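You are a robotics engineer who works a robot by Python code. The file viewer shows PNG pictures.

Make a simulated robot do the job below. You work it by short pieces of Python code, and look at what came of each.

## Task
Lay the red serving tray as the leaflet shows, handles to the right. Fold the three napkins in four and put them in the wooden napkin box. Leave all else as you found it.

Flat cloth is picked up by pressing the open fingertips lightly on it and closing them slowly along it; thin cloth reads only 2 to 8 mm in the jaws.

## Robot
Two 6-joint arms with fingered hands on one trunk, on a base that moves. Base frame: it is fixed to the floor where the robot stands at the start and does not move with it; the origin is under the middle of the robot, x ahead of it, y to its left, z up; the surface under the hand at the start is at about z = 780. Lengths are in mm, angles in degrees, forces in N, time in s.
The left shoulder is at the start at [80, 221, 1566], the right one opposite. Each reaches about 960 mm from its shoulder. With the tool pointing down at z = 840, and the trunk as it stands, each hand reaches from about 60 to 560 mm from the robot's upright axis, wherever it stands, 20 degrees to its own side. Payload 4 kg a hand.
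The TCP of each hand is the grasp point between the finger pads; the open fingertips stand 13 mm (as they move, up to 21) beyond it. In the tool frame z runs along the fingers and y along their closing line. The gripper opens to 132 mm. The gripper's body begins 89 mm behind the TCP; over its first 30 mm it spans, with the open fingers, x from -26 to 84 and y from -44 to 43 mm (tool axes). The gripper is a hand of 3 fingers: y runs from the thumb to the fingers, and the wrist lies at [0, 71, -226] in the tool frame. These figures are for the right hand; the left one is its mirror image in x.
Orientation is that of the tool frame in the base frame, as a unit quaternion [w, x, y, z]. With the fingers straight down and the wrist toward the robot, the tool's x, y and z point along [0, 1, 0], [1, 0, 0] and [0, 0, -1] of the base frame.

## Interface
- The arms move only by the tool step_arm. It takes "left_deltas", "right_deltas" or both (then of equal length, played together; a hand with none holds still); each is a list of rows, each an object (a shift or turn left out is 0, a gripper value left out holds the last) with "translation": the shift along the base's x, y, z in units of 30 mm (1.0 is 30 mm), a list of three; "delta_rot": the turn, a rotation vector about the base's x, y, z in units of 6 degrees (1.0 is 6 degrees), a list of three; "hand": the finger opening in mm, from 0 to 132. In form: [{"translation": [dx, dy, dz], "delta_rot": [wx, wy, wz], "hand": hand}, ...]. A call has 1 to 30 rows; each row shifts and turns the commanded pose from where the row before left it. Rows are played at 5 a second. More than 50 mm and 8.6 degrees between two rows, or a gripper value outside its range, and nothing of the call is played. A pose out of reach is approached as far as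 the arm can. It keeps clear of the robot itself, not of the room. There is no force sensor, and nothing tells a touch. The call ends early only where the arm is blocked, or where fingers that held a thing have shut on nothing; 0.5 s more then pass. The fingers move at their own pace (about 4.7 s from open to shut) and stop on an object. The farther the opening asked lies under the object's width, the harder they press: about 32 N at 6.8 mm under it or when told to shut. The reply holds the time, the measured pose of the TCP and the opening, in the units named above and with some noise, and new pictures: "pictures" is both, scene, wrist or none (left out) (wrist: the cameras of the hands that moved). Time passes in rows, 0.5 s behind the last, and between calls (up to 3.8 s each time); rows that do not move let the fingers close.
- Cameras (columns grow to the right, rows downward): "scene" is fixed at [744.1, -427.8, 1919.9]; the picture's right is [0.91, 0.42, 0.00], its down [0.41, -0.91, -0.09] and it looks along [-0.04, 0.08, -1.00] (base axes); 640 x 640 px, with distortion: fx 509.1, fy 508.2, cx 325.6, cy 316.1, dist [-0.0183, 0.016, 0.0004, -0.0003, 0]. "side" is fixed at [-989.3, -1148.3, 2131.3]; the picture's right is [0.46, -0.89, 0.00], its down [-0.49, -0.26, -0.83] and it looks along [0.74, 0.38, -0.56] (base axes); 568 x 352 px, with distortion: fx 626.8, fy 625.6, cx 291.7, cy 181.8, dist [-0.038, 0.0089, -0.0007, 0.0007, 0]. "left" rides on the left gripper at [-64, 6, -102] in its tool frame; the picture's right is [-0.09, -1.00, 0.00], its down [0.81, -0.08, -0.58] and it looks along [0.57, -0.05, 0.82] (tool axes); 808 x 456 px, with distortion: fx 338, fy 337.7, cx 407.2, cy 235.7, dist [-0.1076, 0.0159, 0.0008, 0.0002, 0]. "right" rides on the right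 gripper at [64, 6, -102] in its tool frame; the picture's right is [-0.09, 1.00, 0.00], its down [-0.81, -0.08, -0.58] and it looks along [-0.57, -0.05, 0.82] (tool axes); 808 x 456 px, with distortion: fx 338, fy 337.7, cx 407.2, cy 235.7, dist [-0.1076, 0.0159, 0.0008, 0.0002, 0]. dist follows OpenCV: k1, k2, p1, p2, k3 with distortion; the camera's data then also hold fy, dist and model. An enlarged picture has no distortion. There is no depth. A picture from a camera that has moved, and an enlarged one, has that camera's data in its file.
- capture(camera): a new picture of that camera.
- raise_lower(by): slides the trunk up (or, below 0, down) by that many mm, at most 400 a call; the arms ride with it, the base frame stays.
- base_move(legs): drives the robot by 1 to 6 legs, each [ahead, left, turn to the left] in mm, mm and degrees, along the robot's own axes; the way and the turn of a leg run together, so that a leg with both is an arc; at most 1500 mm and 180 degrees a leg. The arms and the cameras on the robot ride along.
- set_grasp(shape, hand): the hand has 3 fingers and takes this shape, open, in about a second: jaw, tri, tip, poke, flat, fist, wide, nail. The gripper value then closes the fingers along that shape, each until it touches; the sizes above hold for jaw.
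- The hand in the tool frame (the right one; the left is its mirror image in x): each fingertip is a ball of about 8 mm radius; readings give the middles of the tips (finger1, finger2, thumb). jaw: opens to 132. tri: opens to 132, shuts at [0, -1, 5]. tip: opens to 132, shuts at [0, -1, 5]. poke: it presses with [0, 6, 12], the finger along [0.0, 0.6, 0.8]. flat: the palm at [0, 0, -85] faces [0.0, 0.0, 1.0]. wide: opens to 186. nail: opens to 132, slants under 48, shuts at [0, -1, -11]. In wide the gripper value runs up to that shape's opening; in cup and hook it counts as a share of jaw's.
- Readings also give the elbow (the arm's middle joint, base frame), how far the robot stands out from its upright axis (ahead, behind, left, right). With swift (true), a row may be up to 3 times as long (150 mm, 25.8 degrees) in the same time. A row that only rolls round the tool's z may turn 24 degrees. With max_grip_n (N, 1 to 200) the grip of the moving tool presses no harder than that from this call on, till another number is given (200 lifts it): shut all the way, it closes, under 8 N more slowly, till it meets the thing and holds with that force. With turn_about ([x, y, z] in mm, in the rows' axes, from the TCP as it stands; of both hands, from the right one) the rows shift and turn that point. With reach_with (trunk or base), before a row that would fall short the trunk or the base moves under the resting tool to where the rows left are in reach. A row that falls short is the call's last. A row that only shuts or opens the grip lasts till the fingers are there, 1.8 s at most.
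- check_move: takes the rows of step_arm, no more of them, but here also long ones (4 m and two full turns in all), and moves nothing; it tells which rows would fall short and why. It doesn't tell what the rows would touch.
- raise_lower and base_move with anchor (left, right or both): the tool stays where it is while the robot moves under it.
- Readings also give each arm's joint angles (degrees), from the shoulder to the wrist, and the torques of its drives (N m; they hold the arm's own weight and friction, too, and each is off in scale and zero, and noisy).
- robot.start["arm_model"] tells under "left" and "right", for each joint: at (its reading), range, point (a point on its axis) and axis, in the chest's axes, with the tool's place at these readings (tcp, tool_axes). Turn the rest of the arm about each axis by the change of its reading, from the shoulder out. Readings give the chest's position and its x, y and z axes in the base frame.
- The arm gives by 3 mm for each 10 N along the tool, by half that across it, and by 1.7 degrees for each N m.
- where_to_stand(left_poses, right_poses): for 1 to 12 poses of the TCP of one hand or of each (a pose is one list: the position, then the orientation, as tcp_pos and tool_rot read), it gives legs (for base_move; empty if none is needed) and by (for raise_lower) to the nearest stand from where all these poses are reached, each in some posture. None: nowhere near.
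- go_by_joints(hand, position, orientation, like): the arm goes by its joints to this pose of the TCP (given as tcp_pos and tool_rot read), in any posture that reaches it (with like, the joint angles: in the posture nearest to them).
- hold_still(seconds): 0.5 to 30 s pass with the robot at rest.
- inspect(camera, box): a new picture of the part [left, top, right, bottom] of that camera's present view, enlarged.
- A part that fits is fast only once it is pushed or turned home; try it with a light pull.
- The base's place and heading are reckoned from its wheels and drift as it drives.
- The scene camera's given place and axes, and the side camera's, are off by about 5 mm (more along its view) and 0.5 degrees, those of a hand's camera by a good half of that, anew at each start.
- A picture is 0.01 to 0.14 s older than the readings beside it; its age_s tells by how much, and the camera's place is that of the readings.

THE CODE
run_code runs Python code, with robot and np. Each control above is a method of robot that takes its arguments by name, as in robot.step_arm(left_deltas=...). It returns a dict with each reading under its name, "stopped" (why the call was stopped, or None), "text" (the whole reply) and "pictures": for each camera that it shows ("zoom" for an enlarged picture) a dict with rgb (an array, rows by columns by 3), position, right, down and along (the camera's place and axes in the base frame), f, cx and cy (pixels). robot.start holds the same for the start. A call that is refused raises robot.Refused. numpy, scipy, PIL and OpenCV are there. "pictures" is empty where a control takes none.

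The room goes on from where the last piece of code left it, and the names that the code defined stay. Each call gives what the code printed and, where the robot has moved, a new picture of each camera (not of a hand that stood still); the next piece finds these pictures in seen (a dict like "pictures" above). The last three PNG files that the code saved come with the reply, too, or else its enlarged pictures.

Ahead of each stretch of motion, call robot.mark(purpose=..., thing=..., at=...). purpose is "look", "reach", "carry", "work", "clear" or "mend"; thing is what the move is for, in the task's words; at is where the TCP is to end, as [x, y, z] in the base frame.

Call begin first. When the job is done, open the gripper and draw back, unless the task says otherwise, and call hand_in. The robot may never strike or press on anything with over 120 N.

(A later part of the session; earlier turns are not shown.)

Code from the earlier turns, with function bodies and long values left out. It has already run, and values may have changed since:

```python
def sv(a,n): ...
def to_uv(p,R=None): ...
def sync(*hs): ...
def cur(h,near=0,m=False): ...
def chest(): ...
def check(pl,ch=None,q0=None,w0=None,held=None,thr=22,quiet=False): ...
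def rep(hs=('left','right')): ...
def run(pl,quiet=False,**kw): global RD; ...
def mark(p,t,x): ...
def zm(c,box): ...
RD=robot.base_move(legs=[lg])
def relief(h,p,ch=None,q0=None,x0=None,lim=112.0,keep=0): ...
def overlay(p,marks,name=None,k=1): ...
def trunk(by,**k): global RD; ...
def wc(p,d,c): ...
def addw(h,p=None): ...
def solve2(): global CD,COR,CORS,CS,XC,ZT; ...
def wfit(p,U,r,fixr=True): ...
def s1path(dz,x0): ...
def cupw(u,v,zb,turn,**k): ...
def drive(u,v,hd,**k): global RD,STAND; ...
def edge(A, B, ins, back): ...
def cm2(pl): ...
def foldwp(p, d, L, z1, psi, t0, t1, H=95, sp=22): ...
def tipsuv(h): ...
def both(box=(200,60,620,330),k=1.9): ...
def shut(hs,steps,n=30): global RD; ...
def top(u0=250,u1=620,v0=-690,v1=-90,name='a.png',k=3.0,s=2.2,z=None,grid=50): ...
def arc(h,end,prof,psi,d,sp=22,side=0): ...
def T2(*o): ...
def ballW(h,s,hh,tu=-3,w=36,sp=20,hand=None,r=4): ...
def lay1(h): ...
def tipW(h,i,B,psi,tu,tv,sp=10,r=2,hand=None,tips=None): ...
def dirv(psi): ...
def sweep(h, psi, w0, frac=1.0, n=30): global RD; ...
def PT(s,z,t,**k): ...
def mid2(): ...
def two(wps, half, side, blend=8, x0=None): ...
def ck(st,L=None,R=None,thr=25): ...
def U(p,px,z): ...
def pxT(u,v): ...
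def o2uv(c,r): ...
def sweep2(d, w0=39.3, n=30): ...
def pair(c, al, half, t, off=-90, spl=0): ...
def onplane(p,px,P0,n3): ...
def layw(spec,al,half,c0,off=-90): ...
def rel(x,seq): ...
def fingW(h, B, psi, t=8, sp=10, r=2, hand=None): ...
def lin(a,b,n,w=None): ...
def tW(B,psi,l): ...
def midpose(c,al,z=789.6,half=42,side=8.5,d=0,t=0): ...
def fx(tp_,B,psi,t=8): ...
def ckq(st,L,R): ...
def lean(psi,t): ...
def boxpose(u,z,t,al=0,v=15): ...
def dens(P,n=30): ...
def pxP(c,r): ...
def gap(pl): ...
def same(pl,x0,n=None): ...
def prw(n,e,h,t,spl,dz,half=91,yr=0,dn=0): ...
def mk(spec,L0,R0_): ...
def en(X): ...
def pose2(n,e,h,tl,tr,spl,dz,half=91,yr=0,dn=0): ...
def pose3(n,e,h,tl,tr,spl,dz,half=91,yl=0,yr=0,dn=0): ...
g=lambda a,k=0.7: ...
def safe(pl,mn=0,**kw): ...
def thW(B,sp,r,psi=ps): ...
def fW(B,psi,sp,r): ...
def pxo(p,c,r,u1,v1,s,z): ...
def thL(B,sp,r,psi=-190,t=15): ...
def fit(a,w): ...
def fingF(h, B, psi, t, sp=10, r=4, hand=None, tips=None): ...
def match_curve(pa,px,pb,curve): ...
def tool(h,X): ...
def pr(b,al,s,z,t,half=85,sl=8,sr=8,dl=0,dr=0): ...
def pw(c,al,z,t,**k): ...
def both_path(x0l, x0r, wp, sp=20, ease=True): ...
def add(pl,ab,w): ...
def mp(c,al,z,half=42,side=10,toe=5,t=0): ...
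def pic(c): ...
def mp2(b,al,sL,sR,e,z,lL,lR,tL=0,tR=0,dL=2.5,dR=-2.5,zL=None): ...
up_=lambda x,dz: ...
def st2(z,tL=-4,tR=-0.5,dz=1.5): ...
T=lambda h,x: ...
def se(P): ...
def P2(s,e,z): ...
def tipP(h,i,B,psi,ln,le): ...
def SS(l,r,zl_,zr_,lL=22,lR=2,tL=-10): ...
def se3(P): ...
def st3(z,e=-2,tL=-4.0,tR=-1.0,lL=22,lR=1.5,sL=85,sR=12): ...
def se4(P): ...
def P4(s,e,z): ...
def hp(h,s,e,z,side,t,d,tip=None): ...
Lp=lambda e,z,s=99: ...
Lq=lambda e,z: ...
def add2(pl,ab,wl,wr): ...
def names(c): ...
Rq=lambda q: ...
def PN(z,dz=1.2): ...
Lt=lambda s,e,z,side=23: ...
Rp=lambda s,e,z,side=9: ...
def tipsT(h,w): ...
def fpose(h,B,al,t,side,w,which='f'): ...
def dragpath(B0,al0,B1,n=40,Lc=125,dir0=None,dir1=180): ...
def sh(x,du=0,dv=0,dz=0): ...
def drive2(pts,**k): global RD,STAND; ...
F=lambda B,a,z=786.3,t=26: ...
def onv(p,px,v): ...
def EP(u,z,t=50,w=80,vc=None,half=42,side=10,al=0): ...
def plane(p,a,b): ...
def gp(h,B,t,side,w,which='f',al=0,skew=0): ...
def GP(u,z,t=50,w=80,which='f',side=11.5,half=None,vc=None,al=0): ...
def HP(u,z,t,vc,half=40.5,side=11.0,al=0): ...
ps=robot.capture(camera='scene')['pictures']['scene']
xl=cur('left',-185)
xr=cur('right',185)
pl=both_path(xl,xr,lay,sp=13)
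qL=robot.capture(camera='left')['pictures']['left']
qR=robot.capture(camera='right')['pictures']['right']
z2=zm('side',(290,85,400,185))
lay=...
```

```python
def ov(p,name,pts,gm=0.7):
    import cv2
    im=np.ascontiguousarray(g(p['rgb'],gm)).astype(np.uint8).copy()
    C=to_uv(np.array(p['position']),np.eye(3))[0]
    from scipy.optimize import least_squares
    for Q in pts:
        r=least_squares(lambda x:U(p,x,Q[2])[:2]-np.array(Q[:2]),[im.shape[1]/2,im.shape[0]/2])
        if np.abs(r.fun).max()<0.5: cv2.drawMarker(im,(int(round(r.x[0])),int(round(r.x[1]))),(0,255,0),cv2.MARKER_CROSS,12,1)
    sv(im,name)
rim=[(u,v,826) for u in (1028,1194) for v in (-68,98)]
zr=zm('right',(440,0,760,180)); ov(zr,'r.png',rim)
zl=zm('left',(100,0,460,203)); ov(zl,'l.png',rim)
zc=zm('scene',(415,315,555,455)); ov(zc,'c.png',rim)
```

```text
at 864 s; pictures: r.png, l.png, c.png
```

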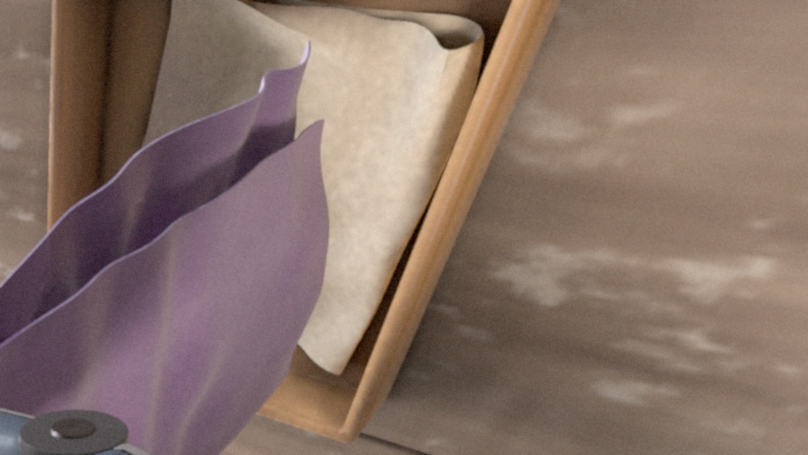

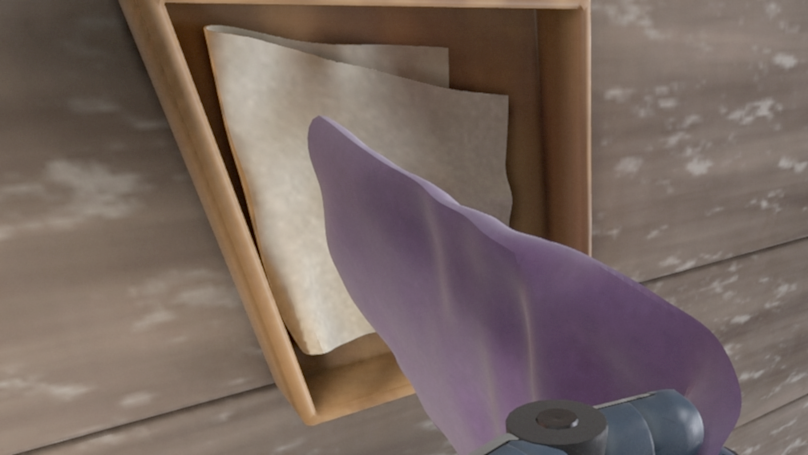

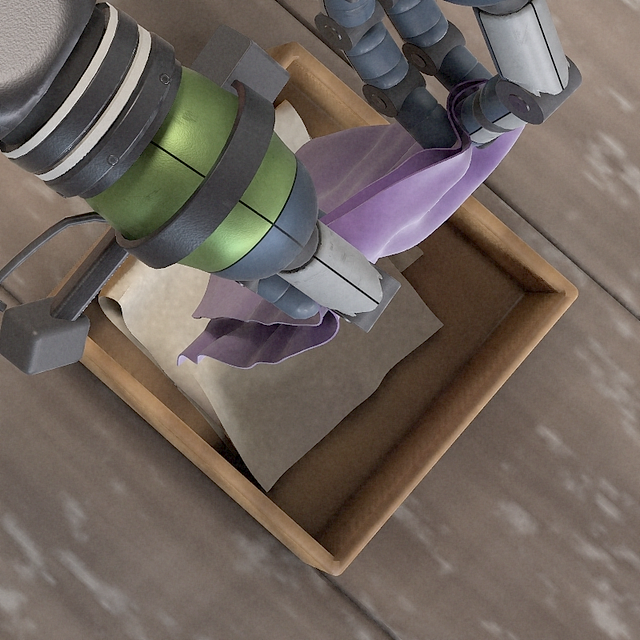

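```python
print('L',[U(zl,px,826) for px in [(166,5),(581,10),(315,414)]])
print('R',[U(zr,px,826) for px in [(343,428)]])
print('S',[U(zc,px,826) for px in [(291,57),(563,291),(334,558)]])
print('near-left inner',T2((zl,(166,5)),(zr,(343,428)),(zc,(291,57))))
print('beige nl',T2((zl,(206,27)),(zr,(339,375)),(zc,(286,99))))
print('beige far-left',T2((zl,(509,96)),(zc,(443,326))))
print('B',T2((zr,(308,42)),(zc,(177,366))),'C',T2((zr,(323,120)),(zc,(191,316))))
print('side check far-left outer',U(z2,(288,177),826),U(z2,(157,214),826),U(z2,(271,271),826))
```

```text
L [array([1030.3,   98.1,  826. ]), array([1196.2,   96.5,  826. ]), array([1027.3,  -66.5,  826. ])]
R [array([1027.2,   98.9,  826. ])]
S [array([1027. ,   98.5,  826. ]), array([1194.4,   98.8,  826. ]), array([1192.3,  -68.4,  826. ])]
near-left inner (array([1028. ,   98.3,  827. ]), [2.1, 0.9, 1.2])
beige nl (array([1043.1,   88.1,  800.6]), [1.5, 1.3, 0.3])
beige far-left (array([1173. ,   56.1,  792.1]), [0.4, 0.4])
B (array([1071.7,  -53.1,  861.7]), [0.9, 0.9]) C (array([1062.3,  -31.3,  858.6]), [0.9, 0.9])
side check far-left outer [1199.    53.7  826. ] [1025.3  106.4  826. ] [1022.7  -70.1  826. ]
at 864 s; pictures: none, as the robot has not moved
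```

```python
lay=[HP(1040,1046,33,21),HP(1045,1026,31,21),HP(1077,993,32,21),HP(1119,951,35,21),HP(1160,912,38,21)]
pl=both_path(cur('left',-185),cur('right',185),lay,sp=13)
safe(pl,mn=10,thr=40); cm2(pl)
mark('work','purple napkin',(1160,-20,912))
run(pl,max_grip_n=30)
zr=zm('right',(380,0,808,241)); sv(g(zr['rgb'],0.7),'r.png')
zl=zm('left',(0,0,460,260)); sv(g(zl['rgb'],0.7),'l.png')
z2=zm('side',(300,115,380,175)); sv(g(z2['rgb'],0.7),'s.png')
```

```text
left rows 19 ik err 0.0 margin 5 @0 [-14, 45, 91, -7, -55, -167] max step 5 end [-11, 57, 40, -10, -18, -162]
right rows 19 ik err 0.0 margin 6 @0 [-15, 46, 90, -9, -55, -166] max step 5 end [-13, 58, 37, -16, -17, -156]
  near: {'l:pot': (38, 'elbow', 0)} arms (17, 'wrist', 'wrist', 0)
every row is in reach
left fingertips at the last pose, as now bent (base frame): [[1134.0, -254.0, 903.0], [1126.0, -277.0, 907.0], [1137.0, -267.0, 913.0]]
right fingertips at the last pose, as now bent (base frame): [[1107.0, -354.0, 903.0], [1110.0, -330.0, 905.0], [1115.0, -344.0, 910.0]]
left [1159.9   61.2  911.4  176.4   37.7  -11.2] off [-0.1 -0.3 -0.6 -0.  -0.3 -0.2] w 0.0 q [-11, 56, 43, -9, -20, -163]
right [1159.8  -19.9  911.  -176.4   37.9   10.9] off [-0.2 -0.4 -1.   0.1 -0.1 -0.1] w 0.0 q [-13, 57, 40, -15, -19, -157]
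t 869.5 chest z 1212.5 stopped None
at 869 s; pictures: scene, right, left, side, r.png, l.png, s.png
```

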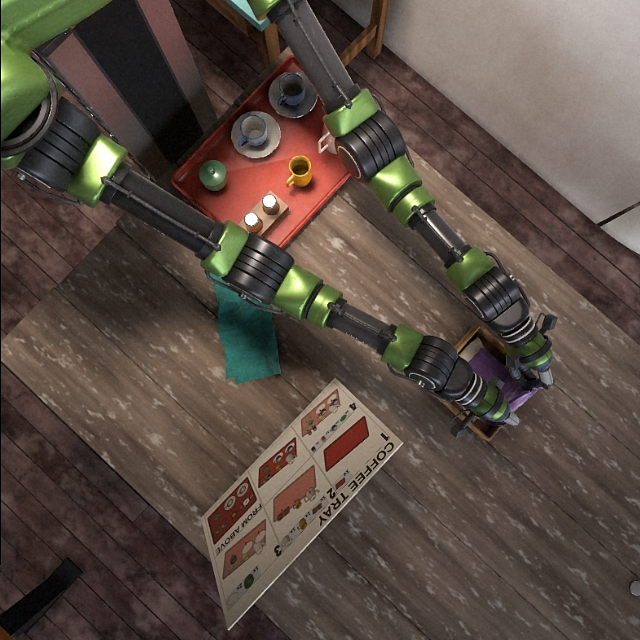

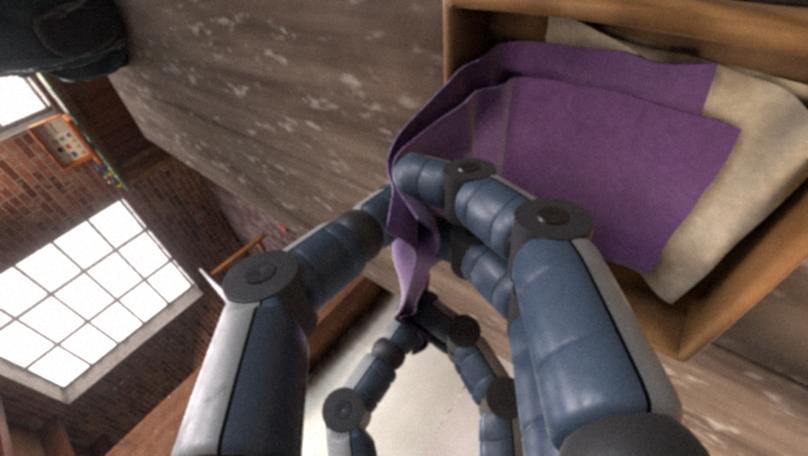

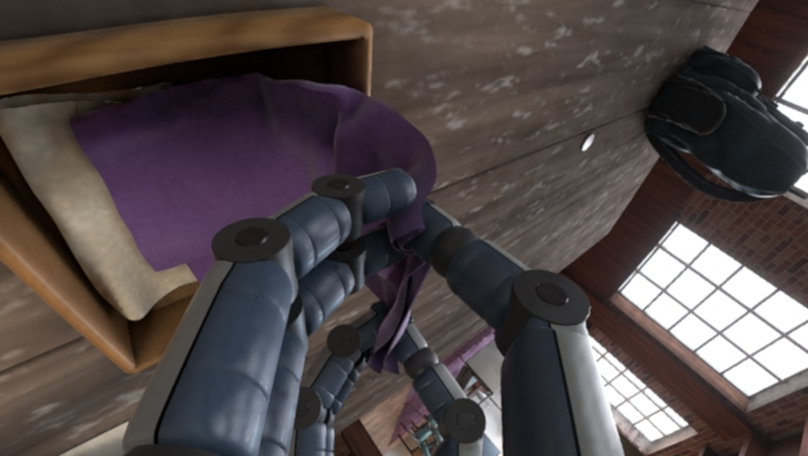

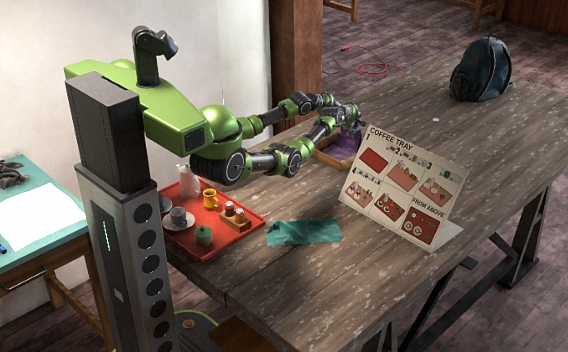

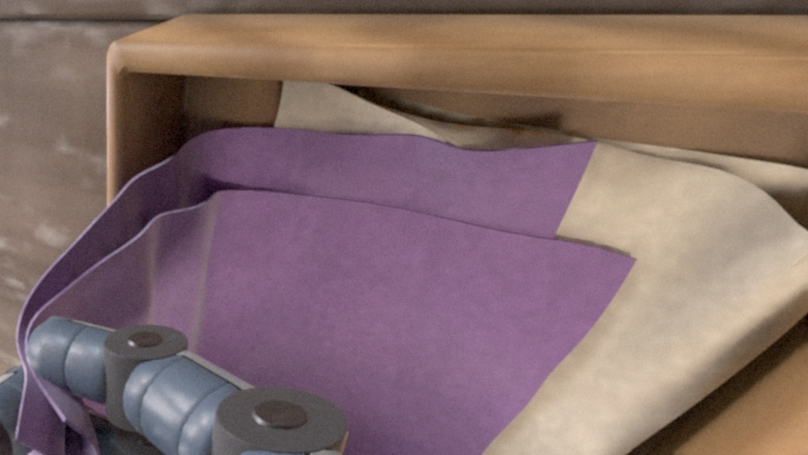

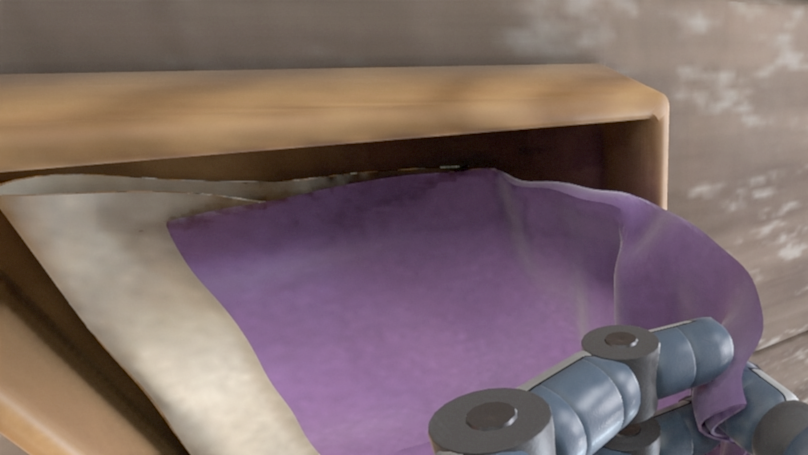

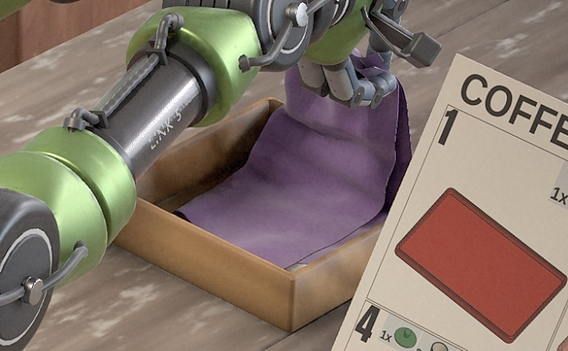

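```python
zl2=zm('left',(100,200,260,290)); zr2=zm('right',(590,220,750,310))
print('Ff',T2((zl,(166,222)),(z2,(171,212))),U(zl,(166,222),803))
print('C',U(zr,(635,259),805),U(zr,(635,259),810),'B',U(zr,(597,141),803),U(zr,(597,141),808))
print('bend R',U(zr,(217,192),800),U(zr,(250,127),798),'bend L',U(zl,(497,169),798))
```

```text
Ff (array([1066.4,   76.3,  795.9]), [0.6, 0.6]) [1068.2   78.5  803. ]
C [1063.2  -31.   805. ] [1064.1  -32.9  810. ] B [1081.7  -53.7  803. ] [1082.1  -55.   808. ]
bend R [1169.8  -28.9  800. ] [1162.7  -48.6  798. ] bend L [1151.4   78.8  798. ]
at 869 s; pictures: 1739_zoom.png, 1740_zoom.png
```

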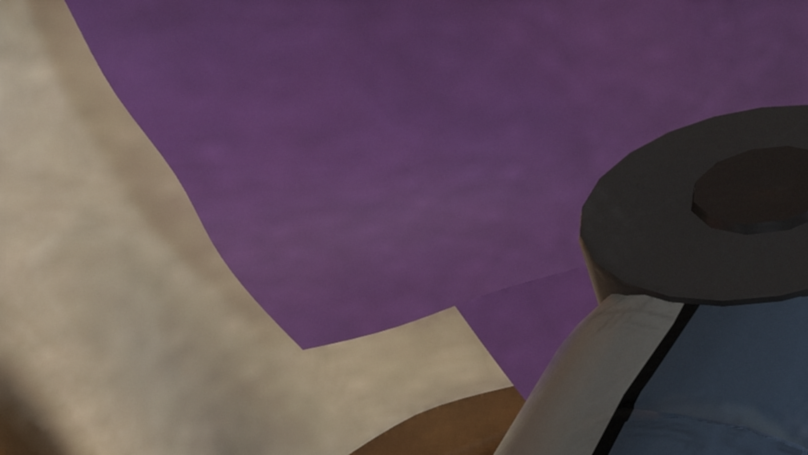

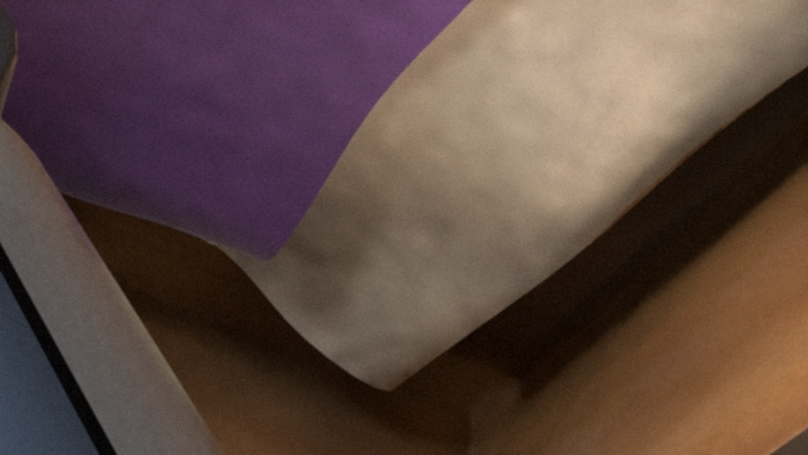

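```python
fold=[HP(1136,896,31,20.5),HP(1110,866,22,20),HP(1095,840,15,20),HP(1089,829,12,20)]
pl=both_path(cur('left',-185),cur('right',185),fold,sp=11)
safe(pl,mn=10,thr=25); cm2(pl)
mark('work','purple napkin',(1089,-20,829))
run(pl,max_grip_n=30)
zr=zm('right',(130,0,700,321)); sv(g(zr['rgb'],0.7),'r.png')
zl=zm('left',(120,20,690,341)); sv(g(zl['rgb'],0.7),'l.png')
z2=zm('side',(300,115,380,175)); sv(g(z2['rgb'],0.7),'s.png')
```

```text
left rows 13 ik err 0.0 margin 6 @12 [-11, 59, 34, -1, -40, -166] max step 3 end [-11, 59, 34, -1, -40, -166]
right rows 13 ik err 0.0 margin 8 @12 [-12, 61, 31, -2, -38, -164] max step 3 end [-12, 61, 31, -2, -38, -164]
  near: {'l:bN': (17, 'fing', 12), 'l:bL': (13, 'fing', 12), 'l:bB': (22, 'tip', 12), 'r:bN': (17, 'fing', 12), 'r:bR': (23, 'fing', 12), 'r:bB': (22, 'tip', 12)} arms (17, 'wrist', 'wrist', 0)
every row is in reach
left fingertips at the last pose, as now bent (base frame): [[1063.0, -235.0, 821.0], [1056.0, -258.0, 824.0], [1069.0, -249.0, 826.0]]
right fingertips at the last pose, as now bent (base frame): [[1035.0, -334.0, 820.0], [1039.0, -311.0, 824.0], [1045.0, -325.0, 824.0]]
left [1089.8   60.6  828.3  178.9   11.9  -11.2] off [ 0.8  0.1 -0.7  0.  -0.1 -0.2] w 0.0 q [-11, 58, 37, 0, -41, -166]
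right [1089.4  -21.   828.2 -179.    11.9   10.3] off [ 0.4 -0.5 -0.8 -0.1 -0.1 -0.7] w 0.0 q [-13, 59, 34, -4, -40, -163]
t 872.6 chest z 1212.5 stopped None
at 873 s; pictures: scene, right, left, side, r.png, l.png, s.png
```

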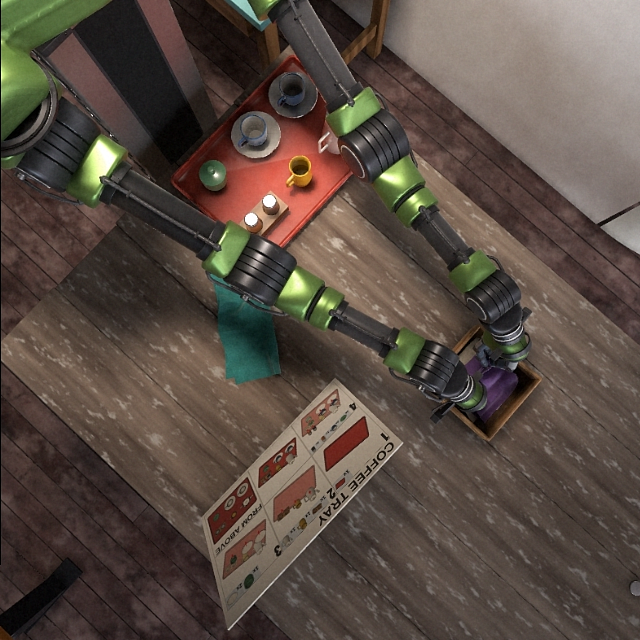

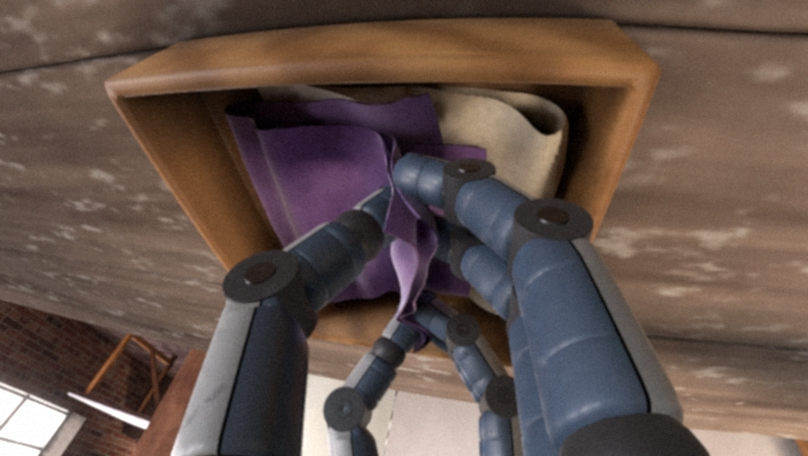

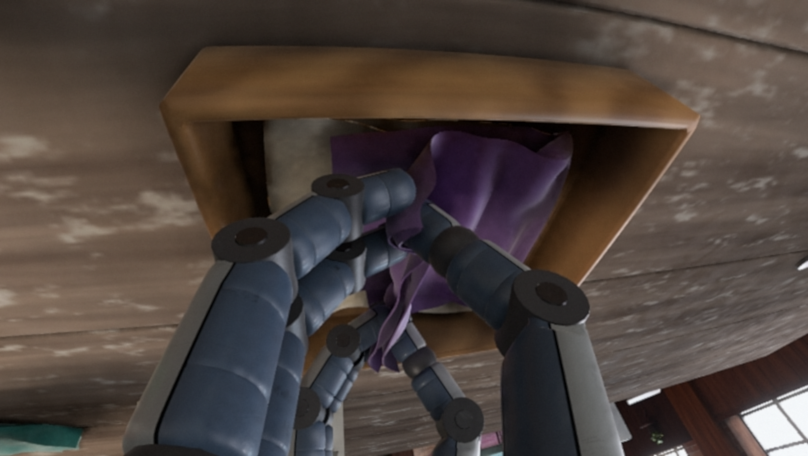

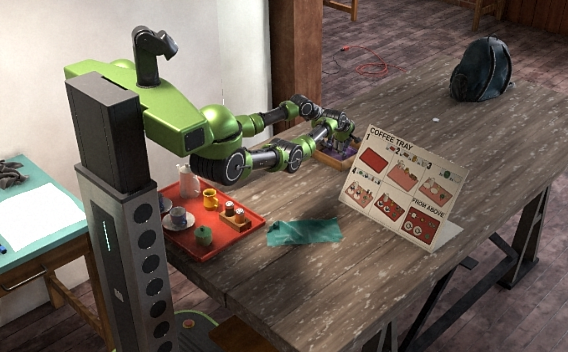

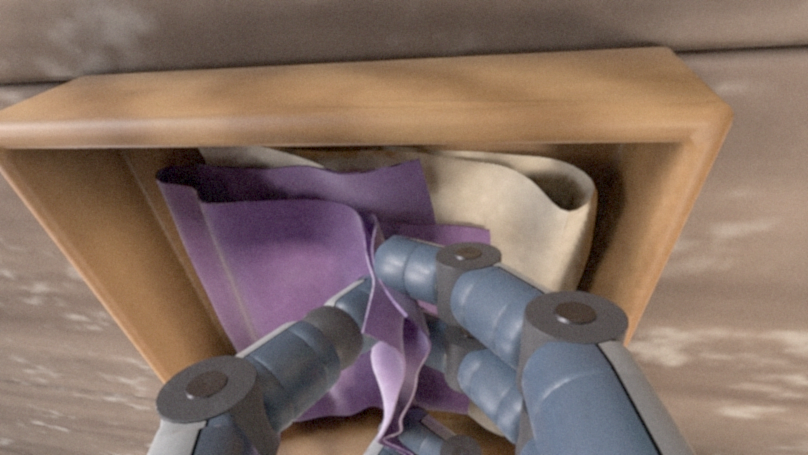

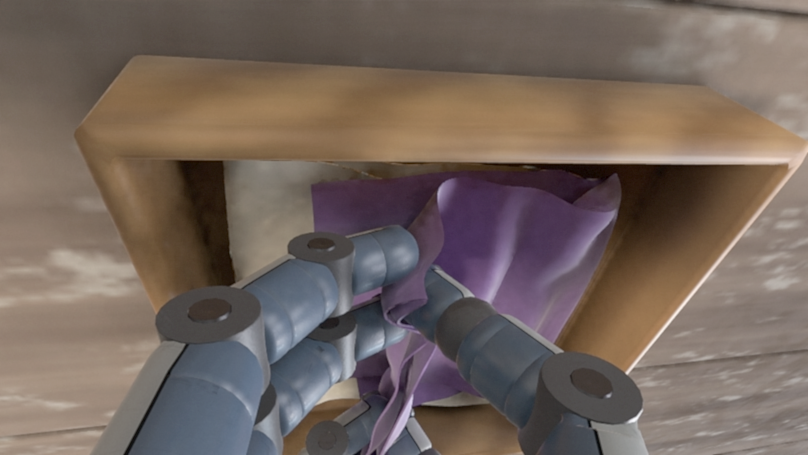

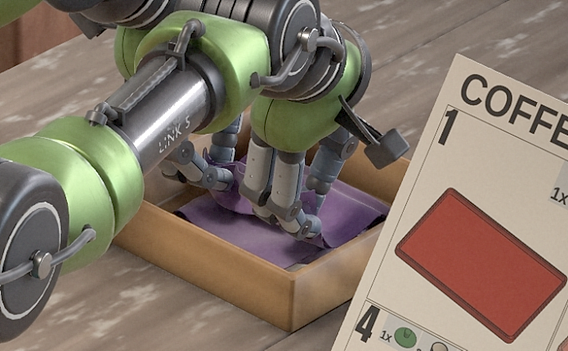

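```python
pl={'left':[],'right':[]}
for k,w in enumerate([6,12,18,24,26]):
    add(pl,HP(1089-0.7*(k+1),829-0.3*(k+1),12,20),w)
a=HP(1085.5,827.5,12,20)
p2=both_path(a[0],a[1],[HP(1084,831,12,18,half=50),HP(1082,843,12,19,half=62),HP(1080,870,14,20,half=72),HP(1078,915,18,20,half=80)],sp=9)
for h in pl: pl[h]+=p2[h]
safe(pl,mn=10,thr=15); cm2(pl)
```

```text
left rows 19 ik err 0.0 margin 2 @18 [-8, 51, 61, 2, -53, -170] max step 3 end [-8, 51, 61, 2, -53, -170]
right rows 19 ik err 0.0 margin 4 @18 [-9, 52, 60, 0, -53, -168] max step 3 end [-9, 52, 60, 0, -53, -168]
  near: {'l:bN': (7, 'fing', 5), 'l:bL': (0, 'tip', 8), 'r:bN': (7, 'fing', 5), 'r:bR': (7, 'tip', 9)} arms (23, 'wrist', 'wrist', 4)
every row is in reach
left fingertips at the last pose, as now bent (base frame): [[1063.0, -194.0, 906.0], [1056.0, -216.0, 910.0], [1068.0, -207.0, 912.0]]
right fingertips at the last pose, as now bent (base frame): [[1015.0, -370.0, 905.0], [1018.0, -346.0, 910.0], [1024.0, -360.0, 911.0]]
at 873 s; pictures: scene, side
```

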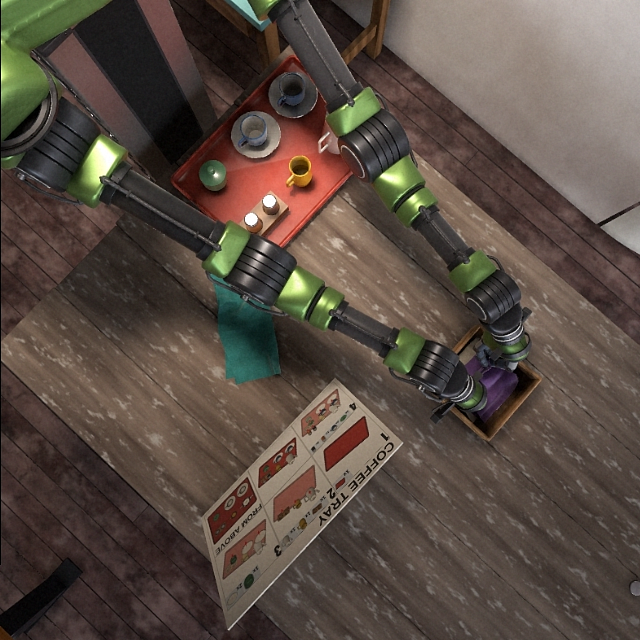

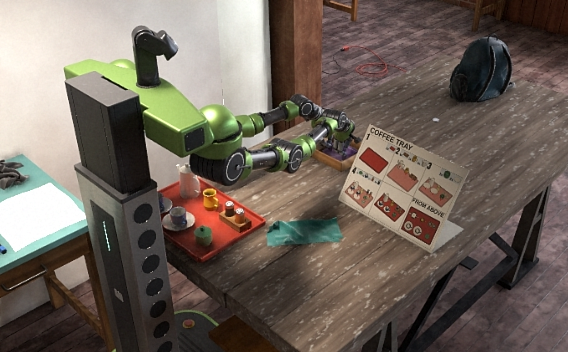

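```python
pl={'left':[],'right':[]}
for k,w in enumerate([6,12,18,24,26]):
    add(pl,HP(1089-0.7*(k+1),829-0.3*(k+1),12,20),w)
p2=both_path(a[0],a[1],[HP(1084,833,12,17,half=50),HP(1082,848,12,16.5,half=60)],sp=7)
for h in pl: pl[h]+=p2[h]
safe(pl,mn=10,thr=15)
mark('clear','purple napkin',(1082,-43,848))
run(pl)
zr=zm('right',(130,0,700,321)); sv(g(zr['rgb'],0.7),'r.png')
zl=zm('left',(120,20,690,341)); sv(g(zl['rgb'],0.7),'l.png')
z2=zm('side',(300,115,380,175)); sv(g(z2['rgb'],0.7),'s.png')
```

```text
left rows 12 ik err 0.0 margin 4 @11 [-10, 56, 43, 1, -46, -168] max step 2 end [-10, 56, 43, 1, -46, -168]
right rows 12 ik err 0.0 margin 5 @11 [-10, 56, 43, 0, -46, -167] max step 2 end [-10, 56, 43, 0, -46, -167]
  near: {'l:bN': (7, 'fing', 5), 'l:bL': (6, 'tip', 10), 'r:bN': (7, 'fing', 5), 'r:bR': (8, 'tip', 10)} arms (23, 'wrist', 'wrist', 4)
left [1082.4   77.   846.8  178.9   12.   -11.1] off [ 0.4  0.5 -1.2  0.   0.  -0.1] w 25.4 q [-10, 55, 46, 1, -47, -168]
right [1082.   -43.9  848.2 -179.    12.    10.4] off [ 0.  -0.4  0.2 -0.1  0.  -0.6] w 25.1 q [-11, 55, 45, -1, -47, -166]
t 877.3 chest z 1212.5 stopped None
at 877 s; pictures: scene, right, left, side, r.png, l.png, s.png
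```

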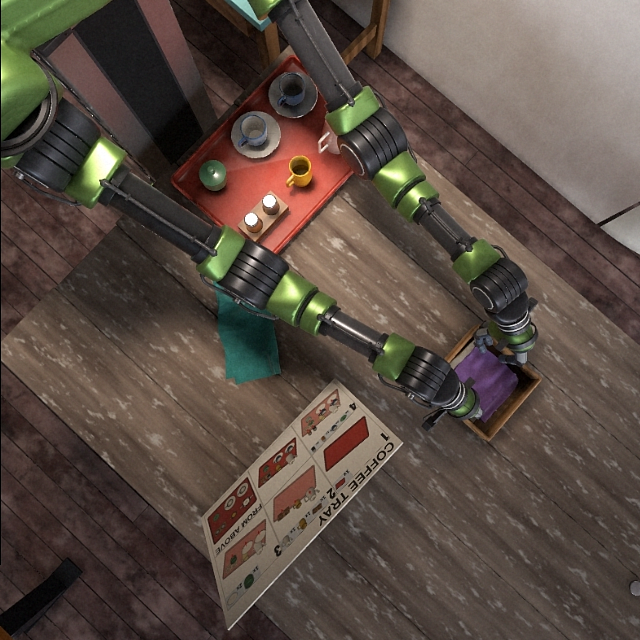

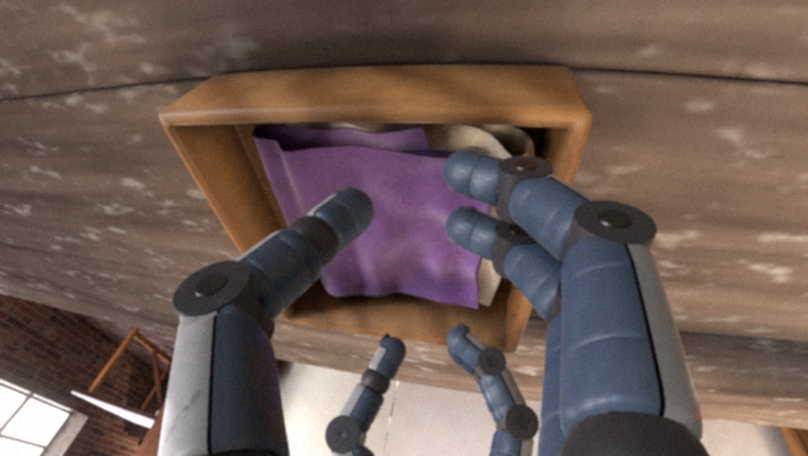

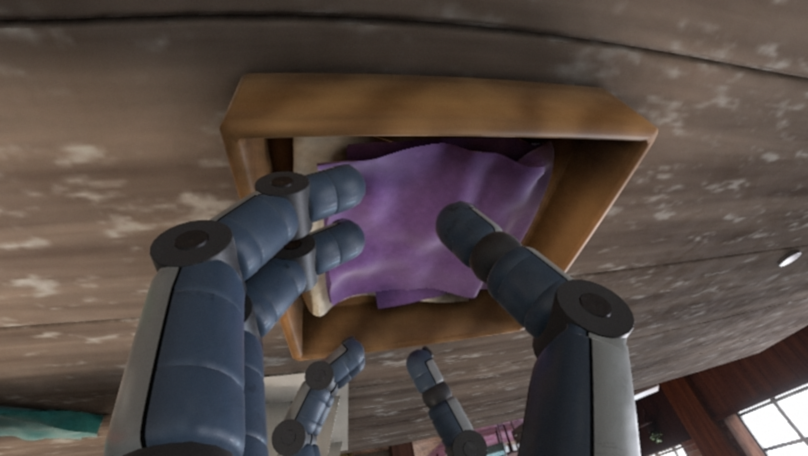

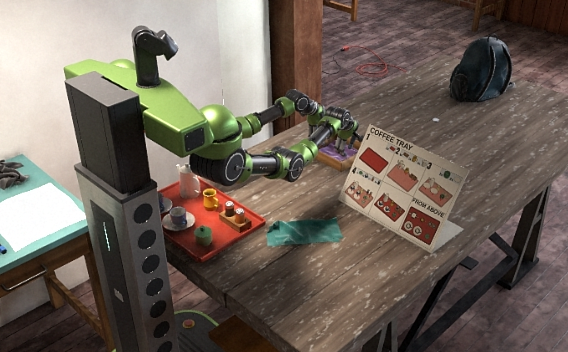

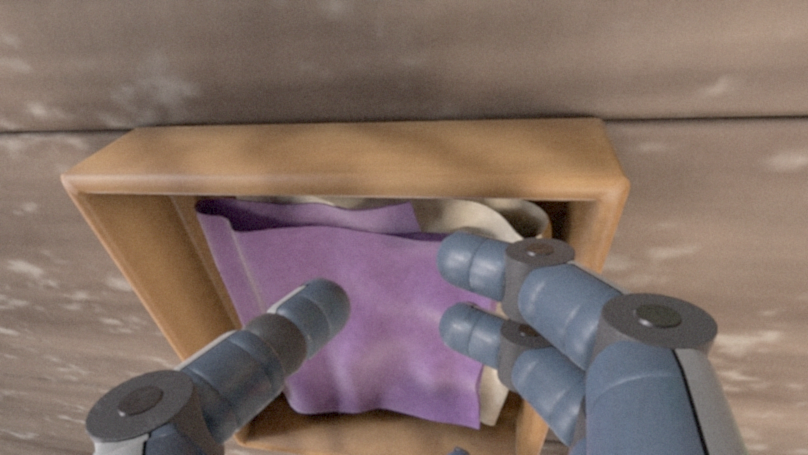

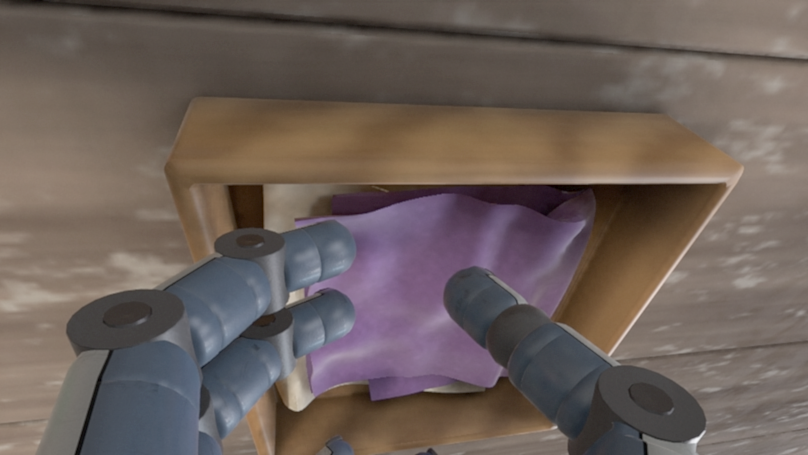

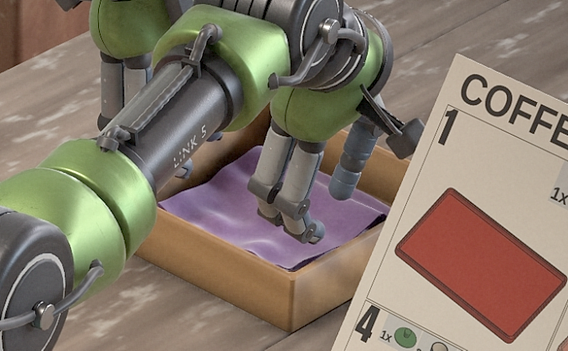

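```python
mark('clear','purple napkin',(1082,-43,1090))
trunk(245)
top(450,810,-400,-90,name='t.png',k=4,s=3.2,grid=25)
top(990,1230,-100,140,name='b.png',k=4,s=3,z=806)
z2=zm('side',(255,205,355,260)); sv(g(z2['rgb'],0.8),'s.png')
```

```text
left [1082.8   76.8 1090.9  178.9   12.   -11.1] off [0. 0. 0. 0. 0. 0.] w 25.4 q [-10, 55, 46, 1, -48, -168]
right [1082.1  -44.  1091.3 -179.    11.9   10.5] off [0. 0. 0. 0. 0. 0.] w 25.1 q [-11, 55, 45, -1, -47, -166]
t 880.6 chest z 1454.5 stopped None
at 881 s; pictures: scene, right, left, side, t.png, b.png, s.png
```

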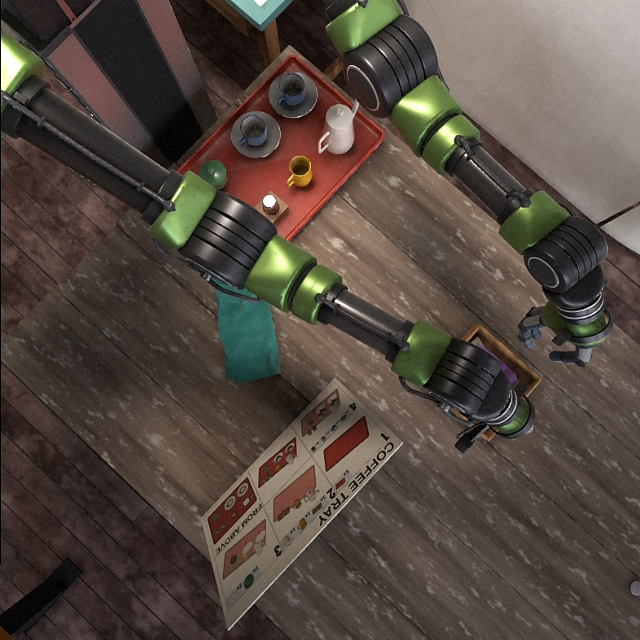

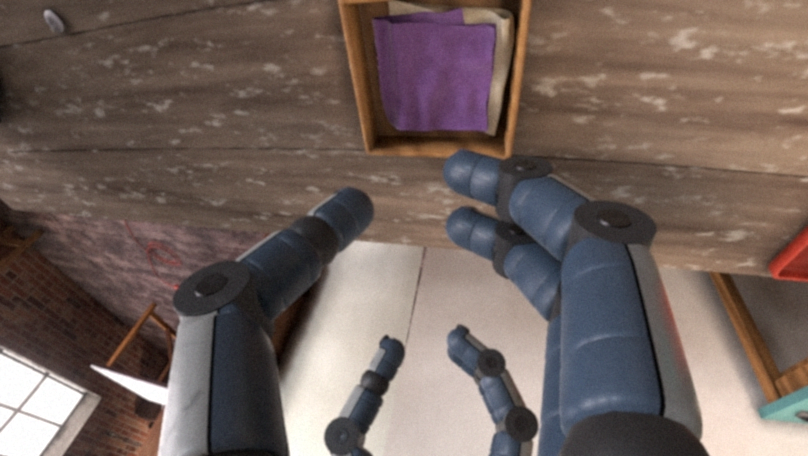

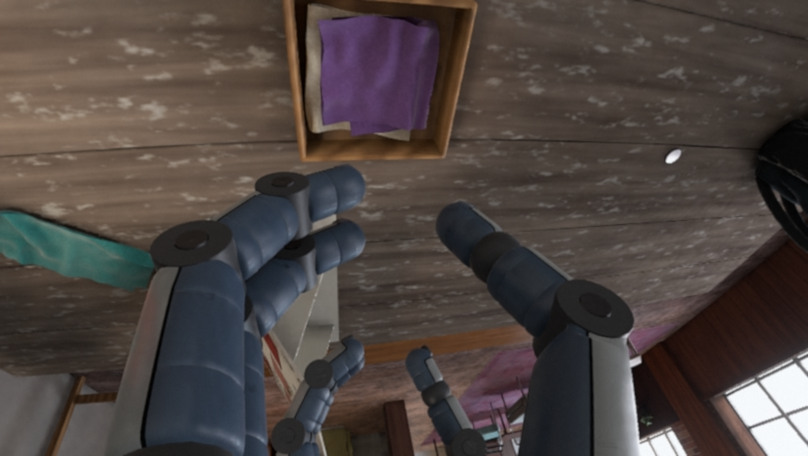

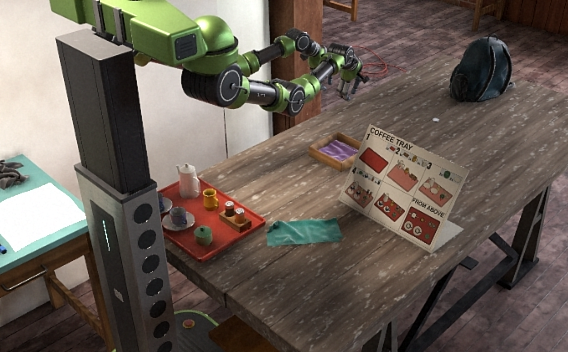

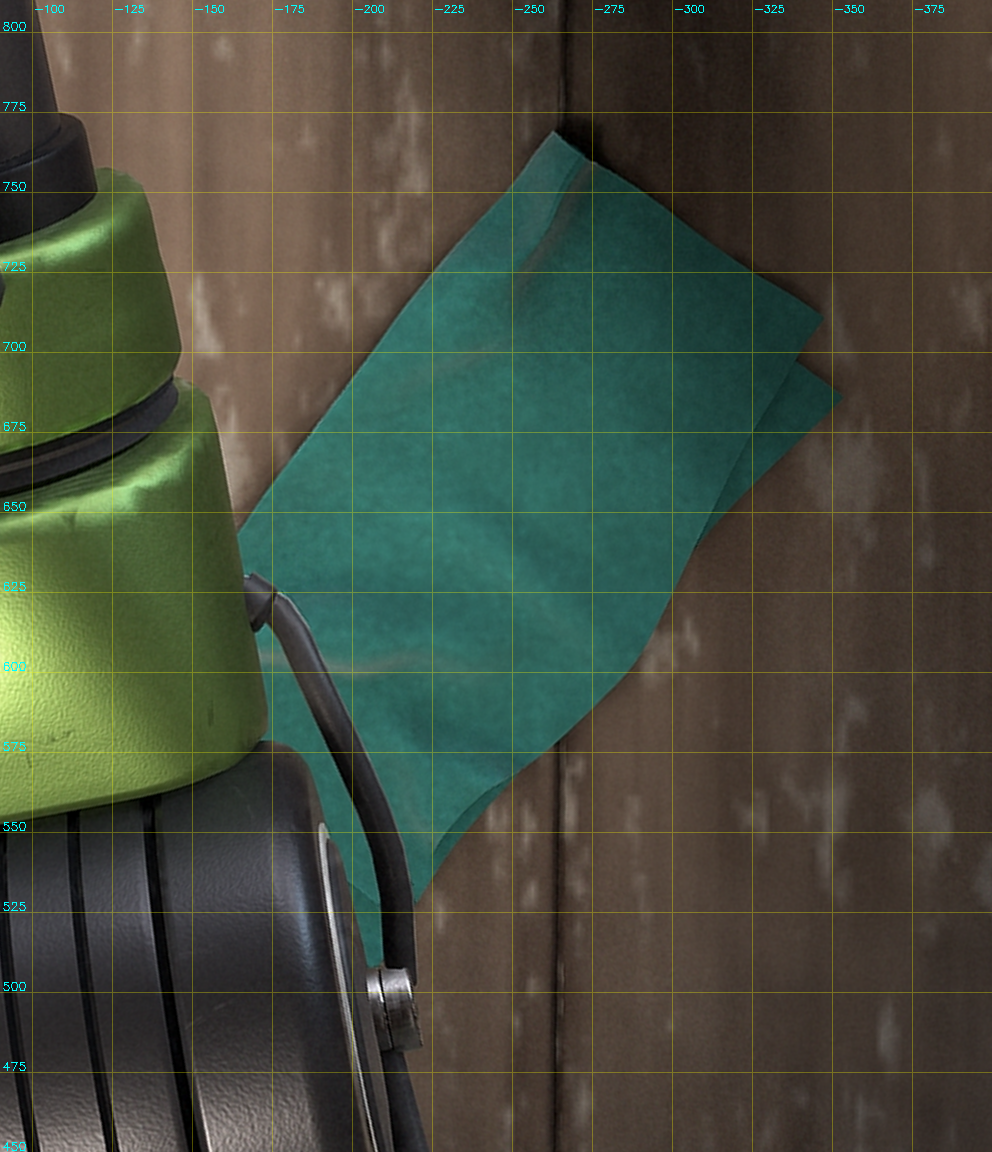

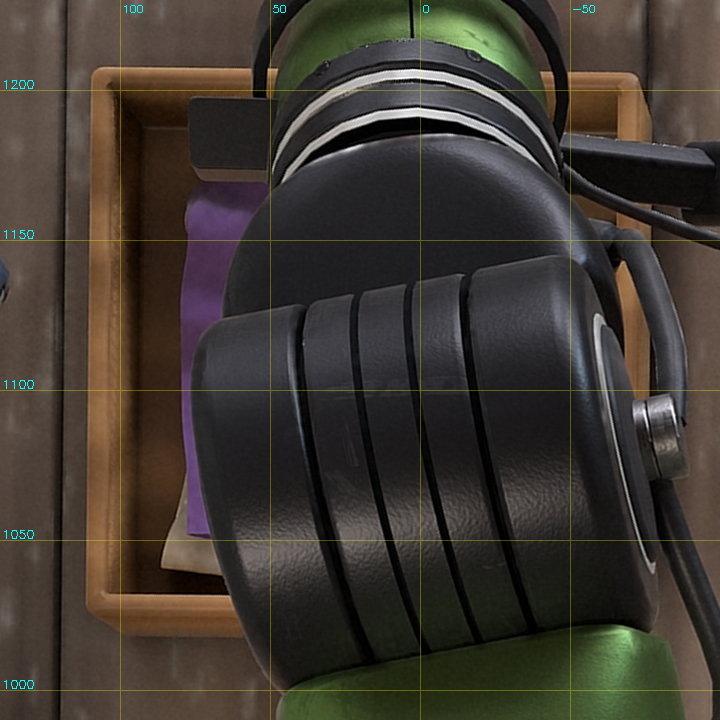

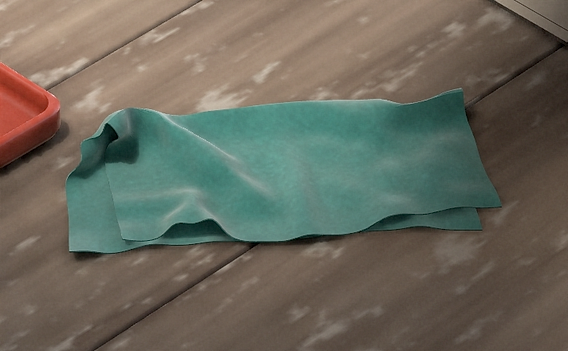

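```python
for cz in (1290,1260,1235):
  for su in (-95,-110):
    st=(su,-280,0,cz)
    Ra=fpose('right',(682,-343,786),-8,32,-3,26,which=1)
    for La in (fpose('left',(549,-200,787),0,24,10,26,which=0),fpose('left',(522,-181,787),0,24,10,26,which=0),fpose('left',(455,-323,787),0,24,10,26,which=0)):
        print(cz,su,ckq(st,La,Ra))
```

```text
1290 -95 L[-15, 10, 95, -12, -41, -156] m15 R[-18, 30, 61, -54, -34, -125] m45 {'l:table': (-2, 'tip', 0), 'r:table': (-3, 'tip', 0)} arms (22, 'palm', 'wrist', 0)
1290 -95 L[-14, 5, 101, -10, -42, -159] m13 R[-18, 30, 61, -54, -34, -125] m45 {'l:table': (-2, 'tip', 0), 'r:table': (-3, 'tip', 0)} arms (44, 'palm', 'wrist', 0)
1290 -95 L[-36, 5, 101, -35, -50, -131] m40 R[-18, 30, 61, -54, -34, -125] m45 {'l:table': (-2, 'tip', 0), 'r:table': (-3, 'tip', 0)} arms (-37, 'flange', 'fore', 0)
1290 -110 L[-15, 12, 92, -12, -40, -157] m15 R[-18, 33, 56, -56, -32, -122] m40 {'l:table': (-2, 'tip', 0), 'r:table': (-3, 'tip', 0)} arms (22, 'palm', 'wrist', 0)
1290 -110 L[-13, 7, 98, -9, -41, -160] m12 R[-18, 33, 56, -56, -32, -122] m40 {'l:table': (-2, 'tip', 0), 'r:table': (-3, 'tip', 0)} arms (44, 'palm', 'wrist', 0)
1290 -110 L[-35, 7, 98, -34, -49, -132] m39 R[-18, 33, 56, -56, -32, -122] m40 {'l:table': (-2, 'tip', 0), 'r:table': (-3, 'tip', 0)} arms (-37, 'flange', 'fore', 0)
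1260 -95 L[-15, 11, 99, -11, -46, -158] m14 R[-18, 30, 67, -48, -37, -132] m40 {'l:table': (-2, 'tip', 0), 'r:table': (-3, 'tip', 0)} arms (22, 'palm', 'wrist', 0)
1260 -95 L[-14, 6, 104, -9, -47, -160] m11 R[-18, 30, 67, -48, -37, -132] m40 {'l:table': (-2, 'tip', 0), 'r:table': (-3, 'tip', 0)} arms (44, 'palm', 'wrist', 0)
1260 -95 L[-36, 6, 105, -33, -54, -135] m37 R[-18, 30, 67, -48, -37, -132] m40 {'l:table': (-2, 'tip', 0), 'r:table': (-3, 'tip', 0)} arms (-38, 'palm', 'fore', 0)
1260 -110 L[-15, 13, 96, -11, -45, -158] m13 R[-18, 33, 62, -49, -35, -130] m41 {'l:table': (-2, 'tip', 0), 'r:table': (-3, 'tip', 0)} arms (22, 'palm', 'wrist', 0)
1260 -110 L[-13, 8, 102, -8, -46, -161] m11 R[-18, 33, 62, -49, -35, -130] m41 {'l:table': (-2, 'tip', 0), 'r:table': (-3, 'tip', 0)} arms (44, 'palm', 'wrist', 0)
1260 -110 L[-35, 8, 102, -32, -53, -136] m36 R[-18, 33, 62, -49, -35, -130] m41 {'l:table': (-2, 'tip', 0), 'r:table': (-3, 'tip', 0)} arms (-38, 'flange', 'fore', 0)
1235 -95 L[-15, 12, 102, -10, -49, -159] m13 R[-18, 30, 70, -44, -40, -137] m35 {'l:table': (-2, 'tip', 0), 'r:table': (-3, 'tip', 0)} arms (22, 'palm', 'wrist', 0)
1235 -95 L[-14, 7, 107, -8, -51, -161] m11 R[-18, 30, 70, -44, -40, -137] m35 {'l:table': (-2, 'tip', 0), 'r:table': (-3, 'tip', 0)} arms (44, 'palm', 'wrist', 0)
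1235 -95 L[-36, 7, 108, -31, -58, -138] m34 R[-18, 30, 70, -44, -40, -137] m35 {'l:table': (-2, 'tip', 0), 'r:table': (-3, 'tip', 0)} arms (-42, 'palm', 'fore', 0)
1235 -110 L[-15, 14, 99, -10, -49, -159] m12 R[-18, 33, 66, -45, -38, -135] m36 {'l:table': (-2, 'tip', 0), 'r:table': (-3, 'tip', 0)} arms (22, 'palm', 'wrist', 0)
1235 -110 L[-13, 9, 105, -8, -50, -161] m10 R[-18, 33, 66, -45, -38, -135] m36 {'l:table': (-2, 'tip', 0), 'r:table': (-3, 'tip', 0)} arms (44, 'palm', 'wrist', 0)
1235 -110 L[-35, 9, 105, -31, -57, -138] m33 R[-18, 33, 66, -45, -38, -135] m36 {'l:table': (-2, 'tip', 0), 'r:table': (-3, 'tip', 0)} arms (-41, 'palm', 'fore', 0)
at 881 s; pictures: none, as the robot has not moved
```

```python
for cz in (1300,1270):
  for aR in (15,28):
    st=(-105,-280,0,cz)
    Ra=fpose('right',(682,-343,786),aR,28,-3,26,which=1)
    for La in (fpose('left',(549,-200,787),0,24,10,26,which=0),fpose('left',(485,-235,787),0,24,10,26,which=0),fpose('left',(458,-305,787),0,24,14,26,which=0)):
        print(cz,aR,ckq(st,La,Ra))
```

```text
1300 15 L[-15, 11, 91, -12, -39, -156] m15 R[-12, 32, 58, 4, -22, 173] m-1 {'l:table': (-2, 'tip', 0), 'r:table': (-3, 'tip', 0)} arms (86, 'palm', 'wrist', 0)
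1300 15 L[-22, 3, 101, -21, -43, -147] m25 R[-12, 32, 58, 4, -22, 173] m-1 {'l:table': (-2, 'tip', 0), 'r:table': (-3, 'tip', 0)} arms (72, 'palm', 'wrist', 0)
1300 15 L[-31, 4, 100, -29, -44, -134] m37 R[-12, 32, 58, 4, -22, 173] m-1 {'l:table': (-2, 'tip', 0), 'r:table': (-3, 'tip', 0)} arms (40, 'palm', 'fore', 0)
1300 28 L[-15, 11, 91, -12, -39, -156] m15 R[-8, 33, 56, 38, -27, 135] m36 {'l:table': (-2, 'tip', 0), 'r:table': (-3, 'tip', 0)} arms (119, 'palm', 'wrist', 0)
1300 28 L[-22, 3, 101, -21, -43, -147] m25 R[-8, 33, 56, 38, -27, 135] m36 {'l:table': (-2, 'tip', 0), 'r:table': (-3, 'tip', 0)} arms (105, 'palm', 'wrist', 0)
1300 28 L[-31, 4, 100, -29, -44, -134] m37 R[-8, 33, 56, 38, -27, 135] m36 {'l:table': (-2, 'tip', 0), 'r:table': (-3, 'tip', 0)} arms (64, 'wrist', 'fore', 0)
1270 15 L[-15, 12, 95, -11, -43, -158] m14 R[-12, 32, 64, 3, -27, 174] m-1 {'l:table': (-2, 'tip', 0), 'r:table': (-3, 'tip', 0)} arms (86, 'palm', 'wrist', 0)
1270 15 L[-22, 4, 105, -19, -47, -149] m22 R[-12, 32, 64, 3, -27, 174] m-1 {'l:table': (-2, 'tip', 0), 'r:table': (-3, 'tip', 0)} arms (72, 'palm', 'wrist', 0)
1270 15 L[-31, 4, 104, -27, -48, -137] m34 R[-12, 32, 64, 3, -27, 174] m-1 {'l:table': (-2, 'tip', 0), 'r:table': (-3, 'tip', 0)} arms (37, 'palm', 'fore', 0)
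1270 28 L[-15, 12, 95, -11, -43, -158] m14 R[-8, 33, 61, 33, -32, 141] m30 {'l:table': (-2, 'tip', 0), 'r:table': (-3, 'tip', 0)} arms (119, 'palm', 'wrist', 0)
1270 28 L[-22, 4, 105, -19, -47, -149] m22 R[-8, 33, 61, 33, -32, 141] m30 {'l:table': (-2, 'tip', 0), 'r:table': (-3, 'tip', 0)} arms (105, 'palm', 'wrist', 0)
1270 28 L[-31, 4, 104, -27, -48, -137] m34 R[-8, 33, 61, 33, -32, 141] m30 {'l:table': (-2, 'tip', 0), 'r:table': (-3, 'tip', 0)} arms (62, 'palm', 'fore', 0)
at 881 s; pictures: none, as the robot has not moved
```

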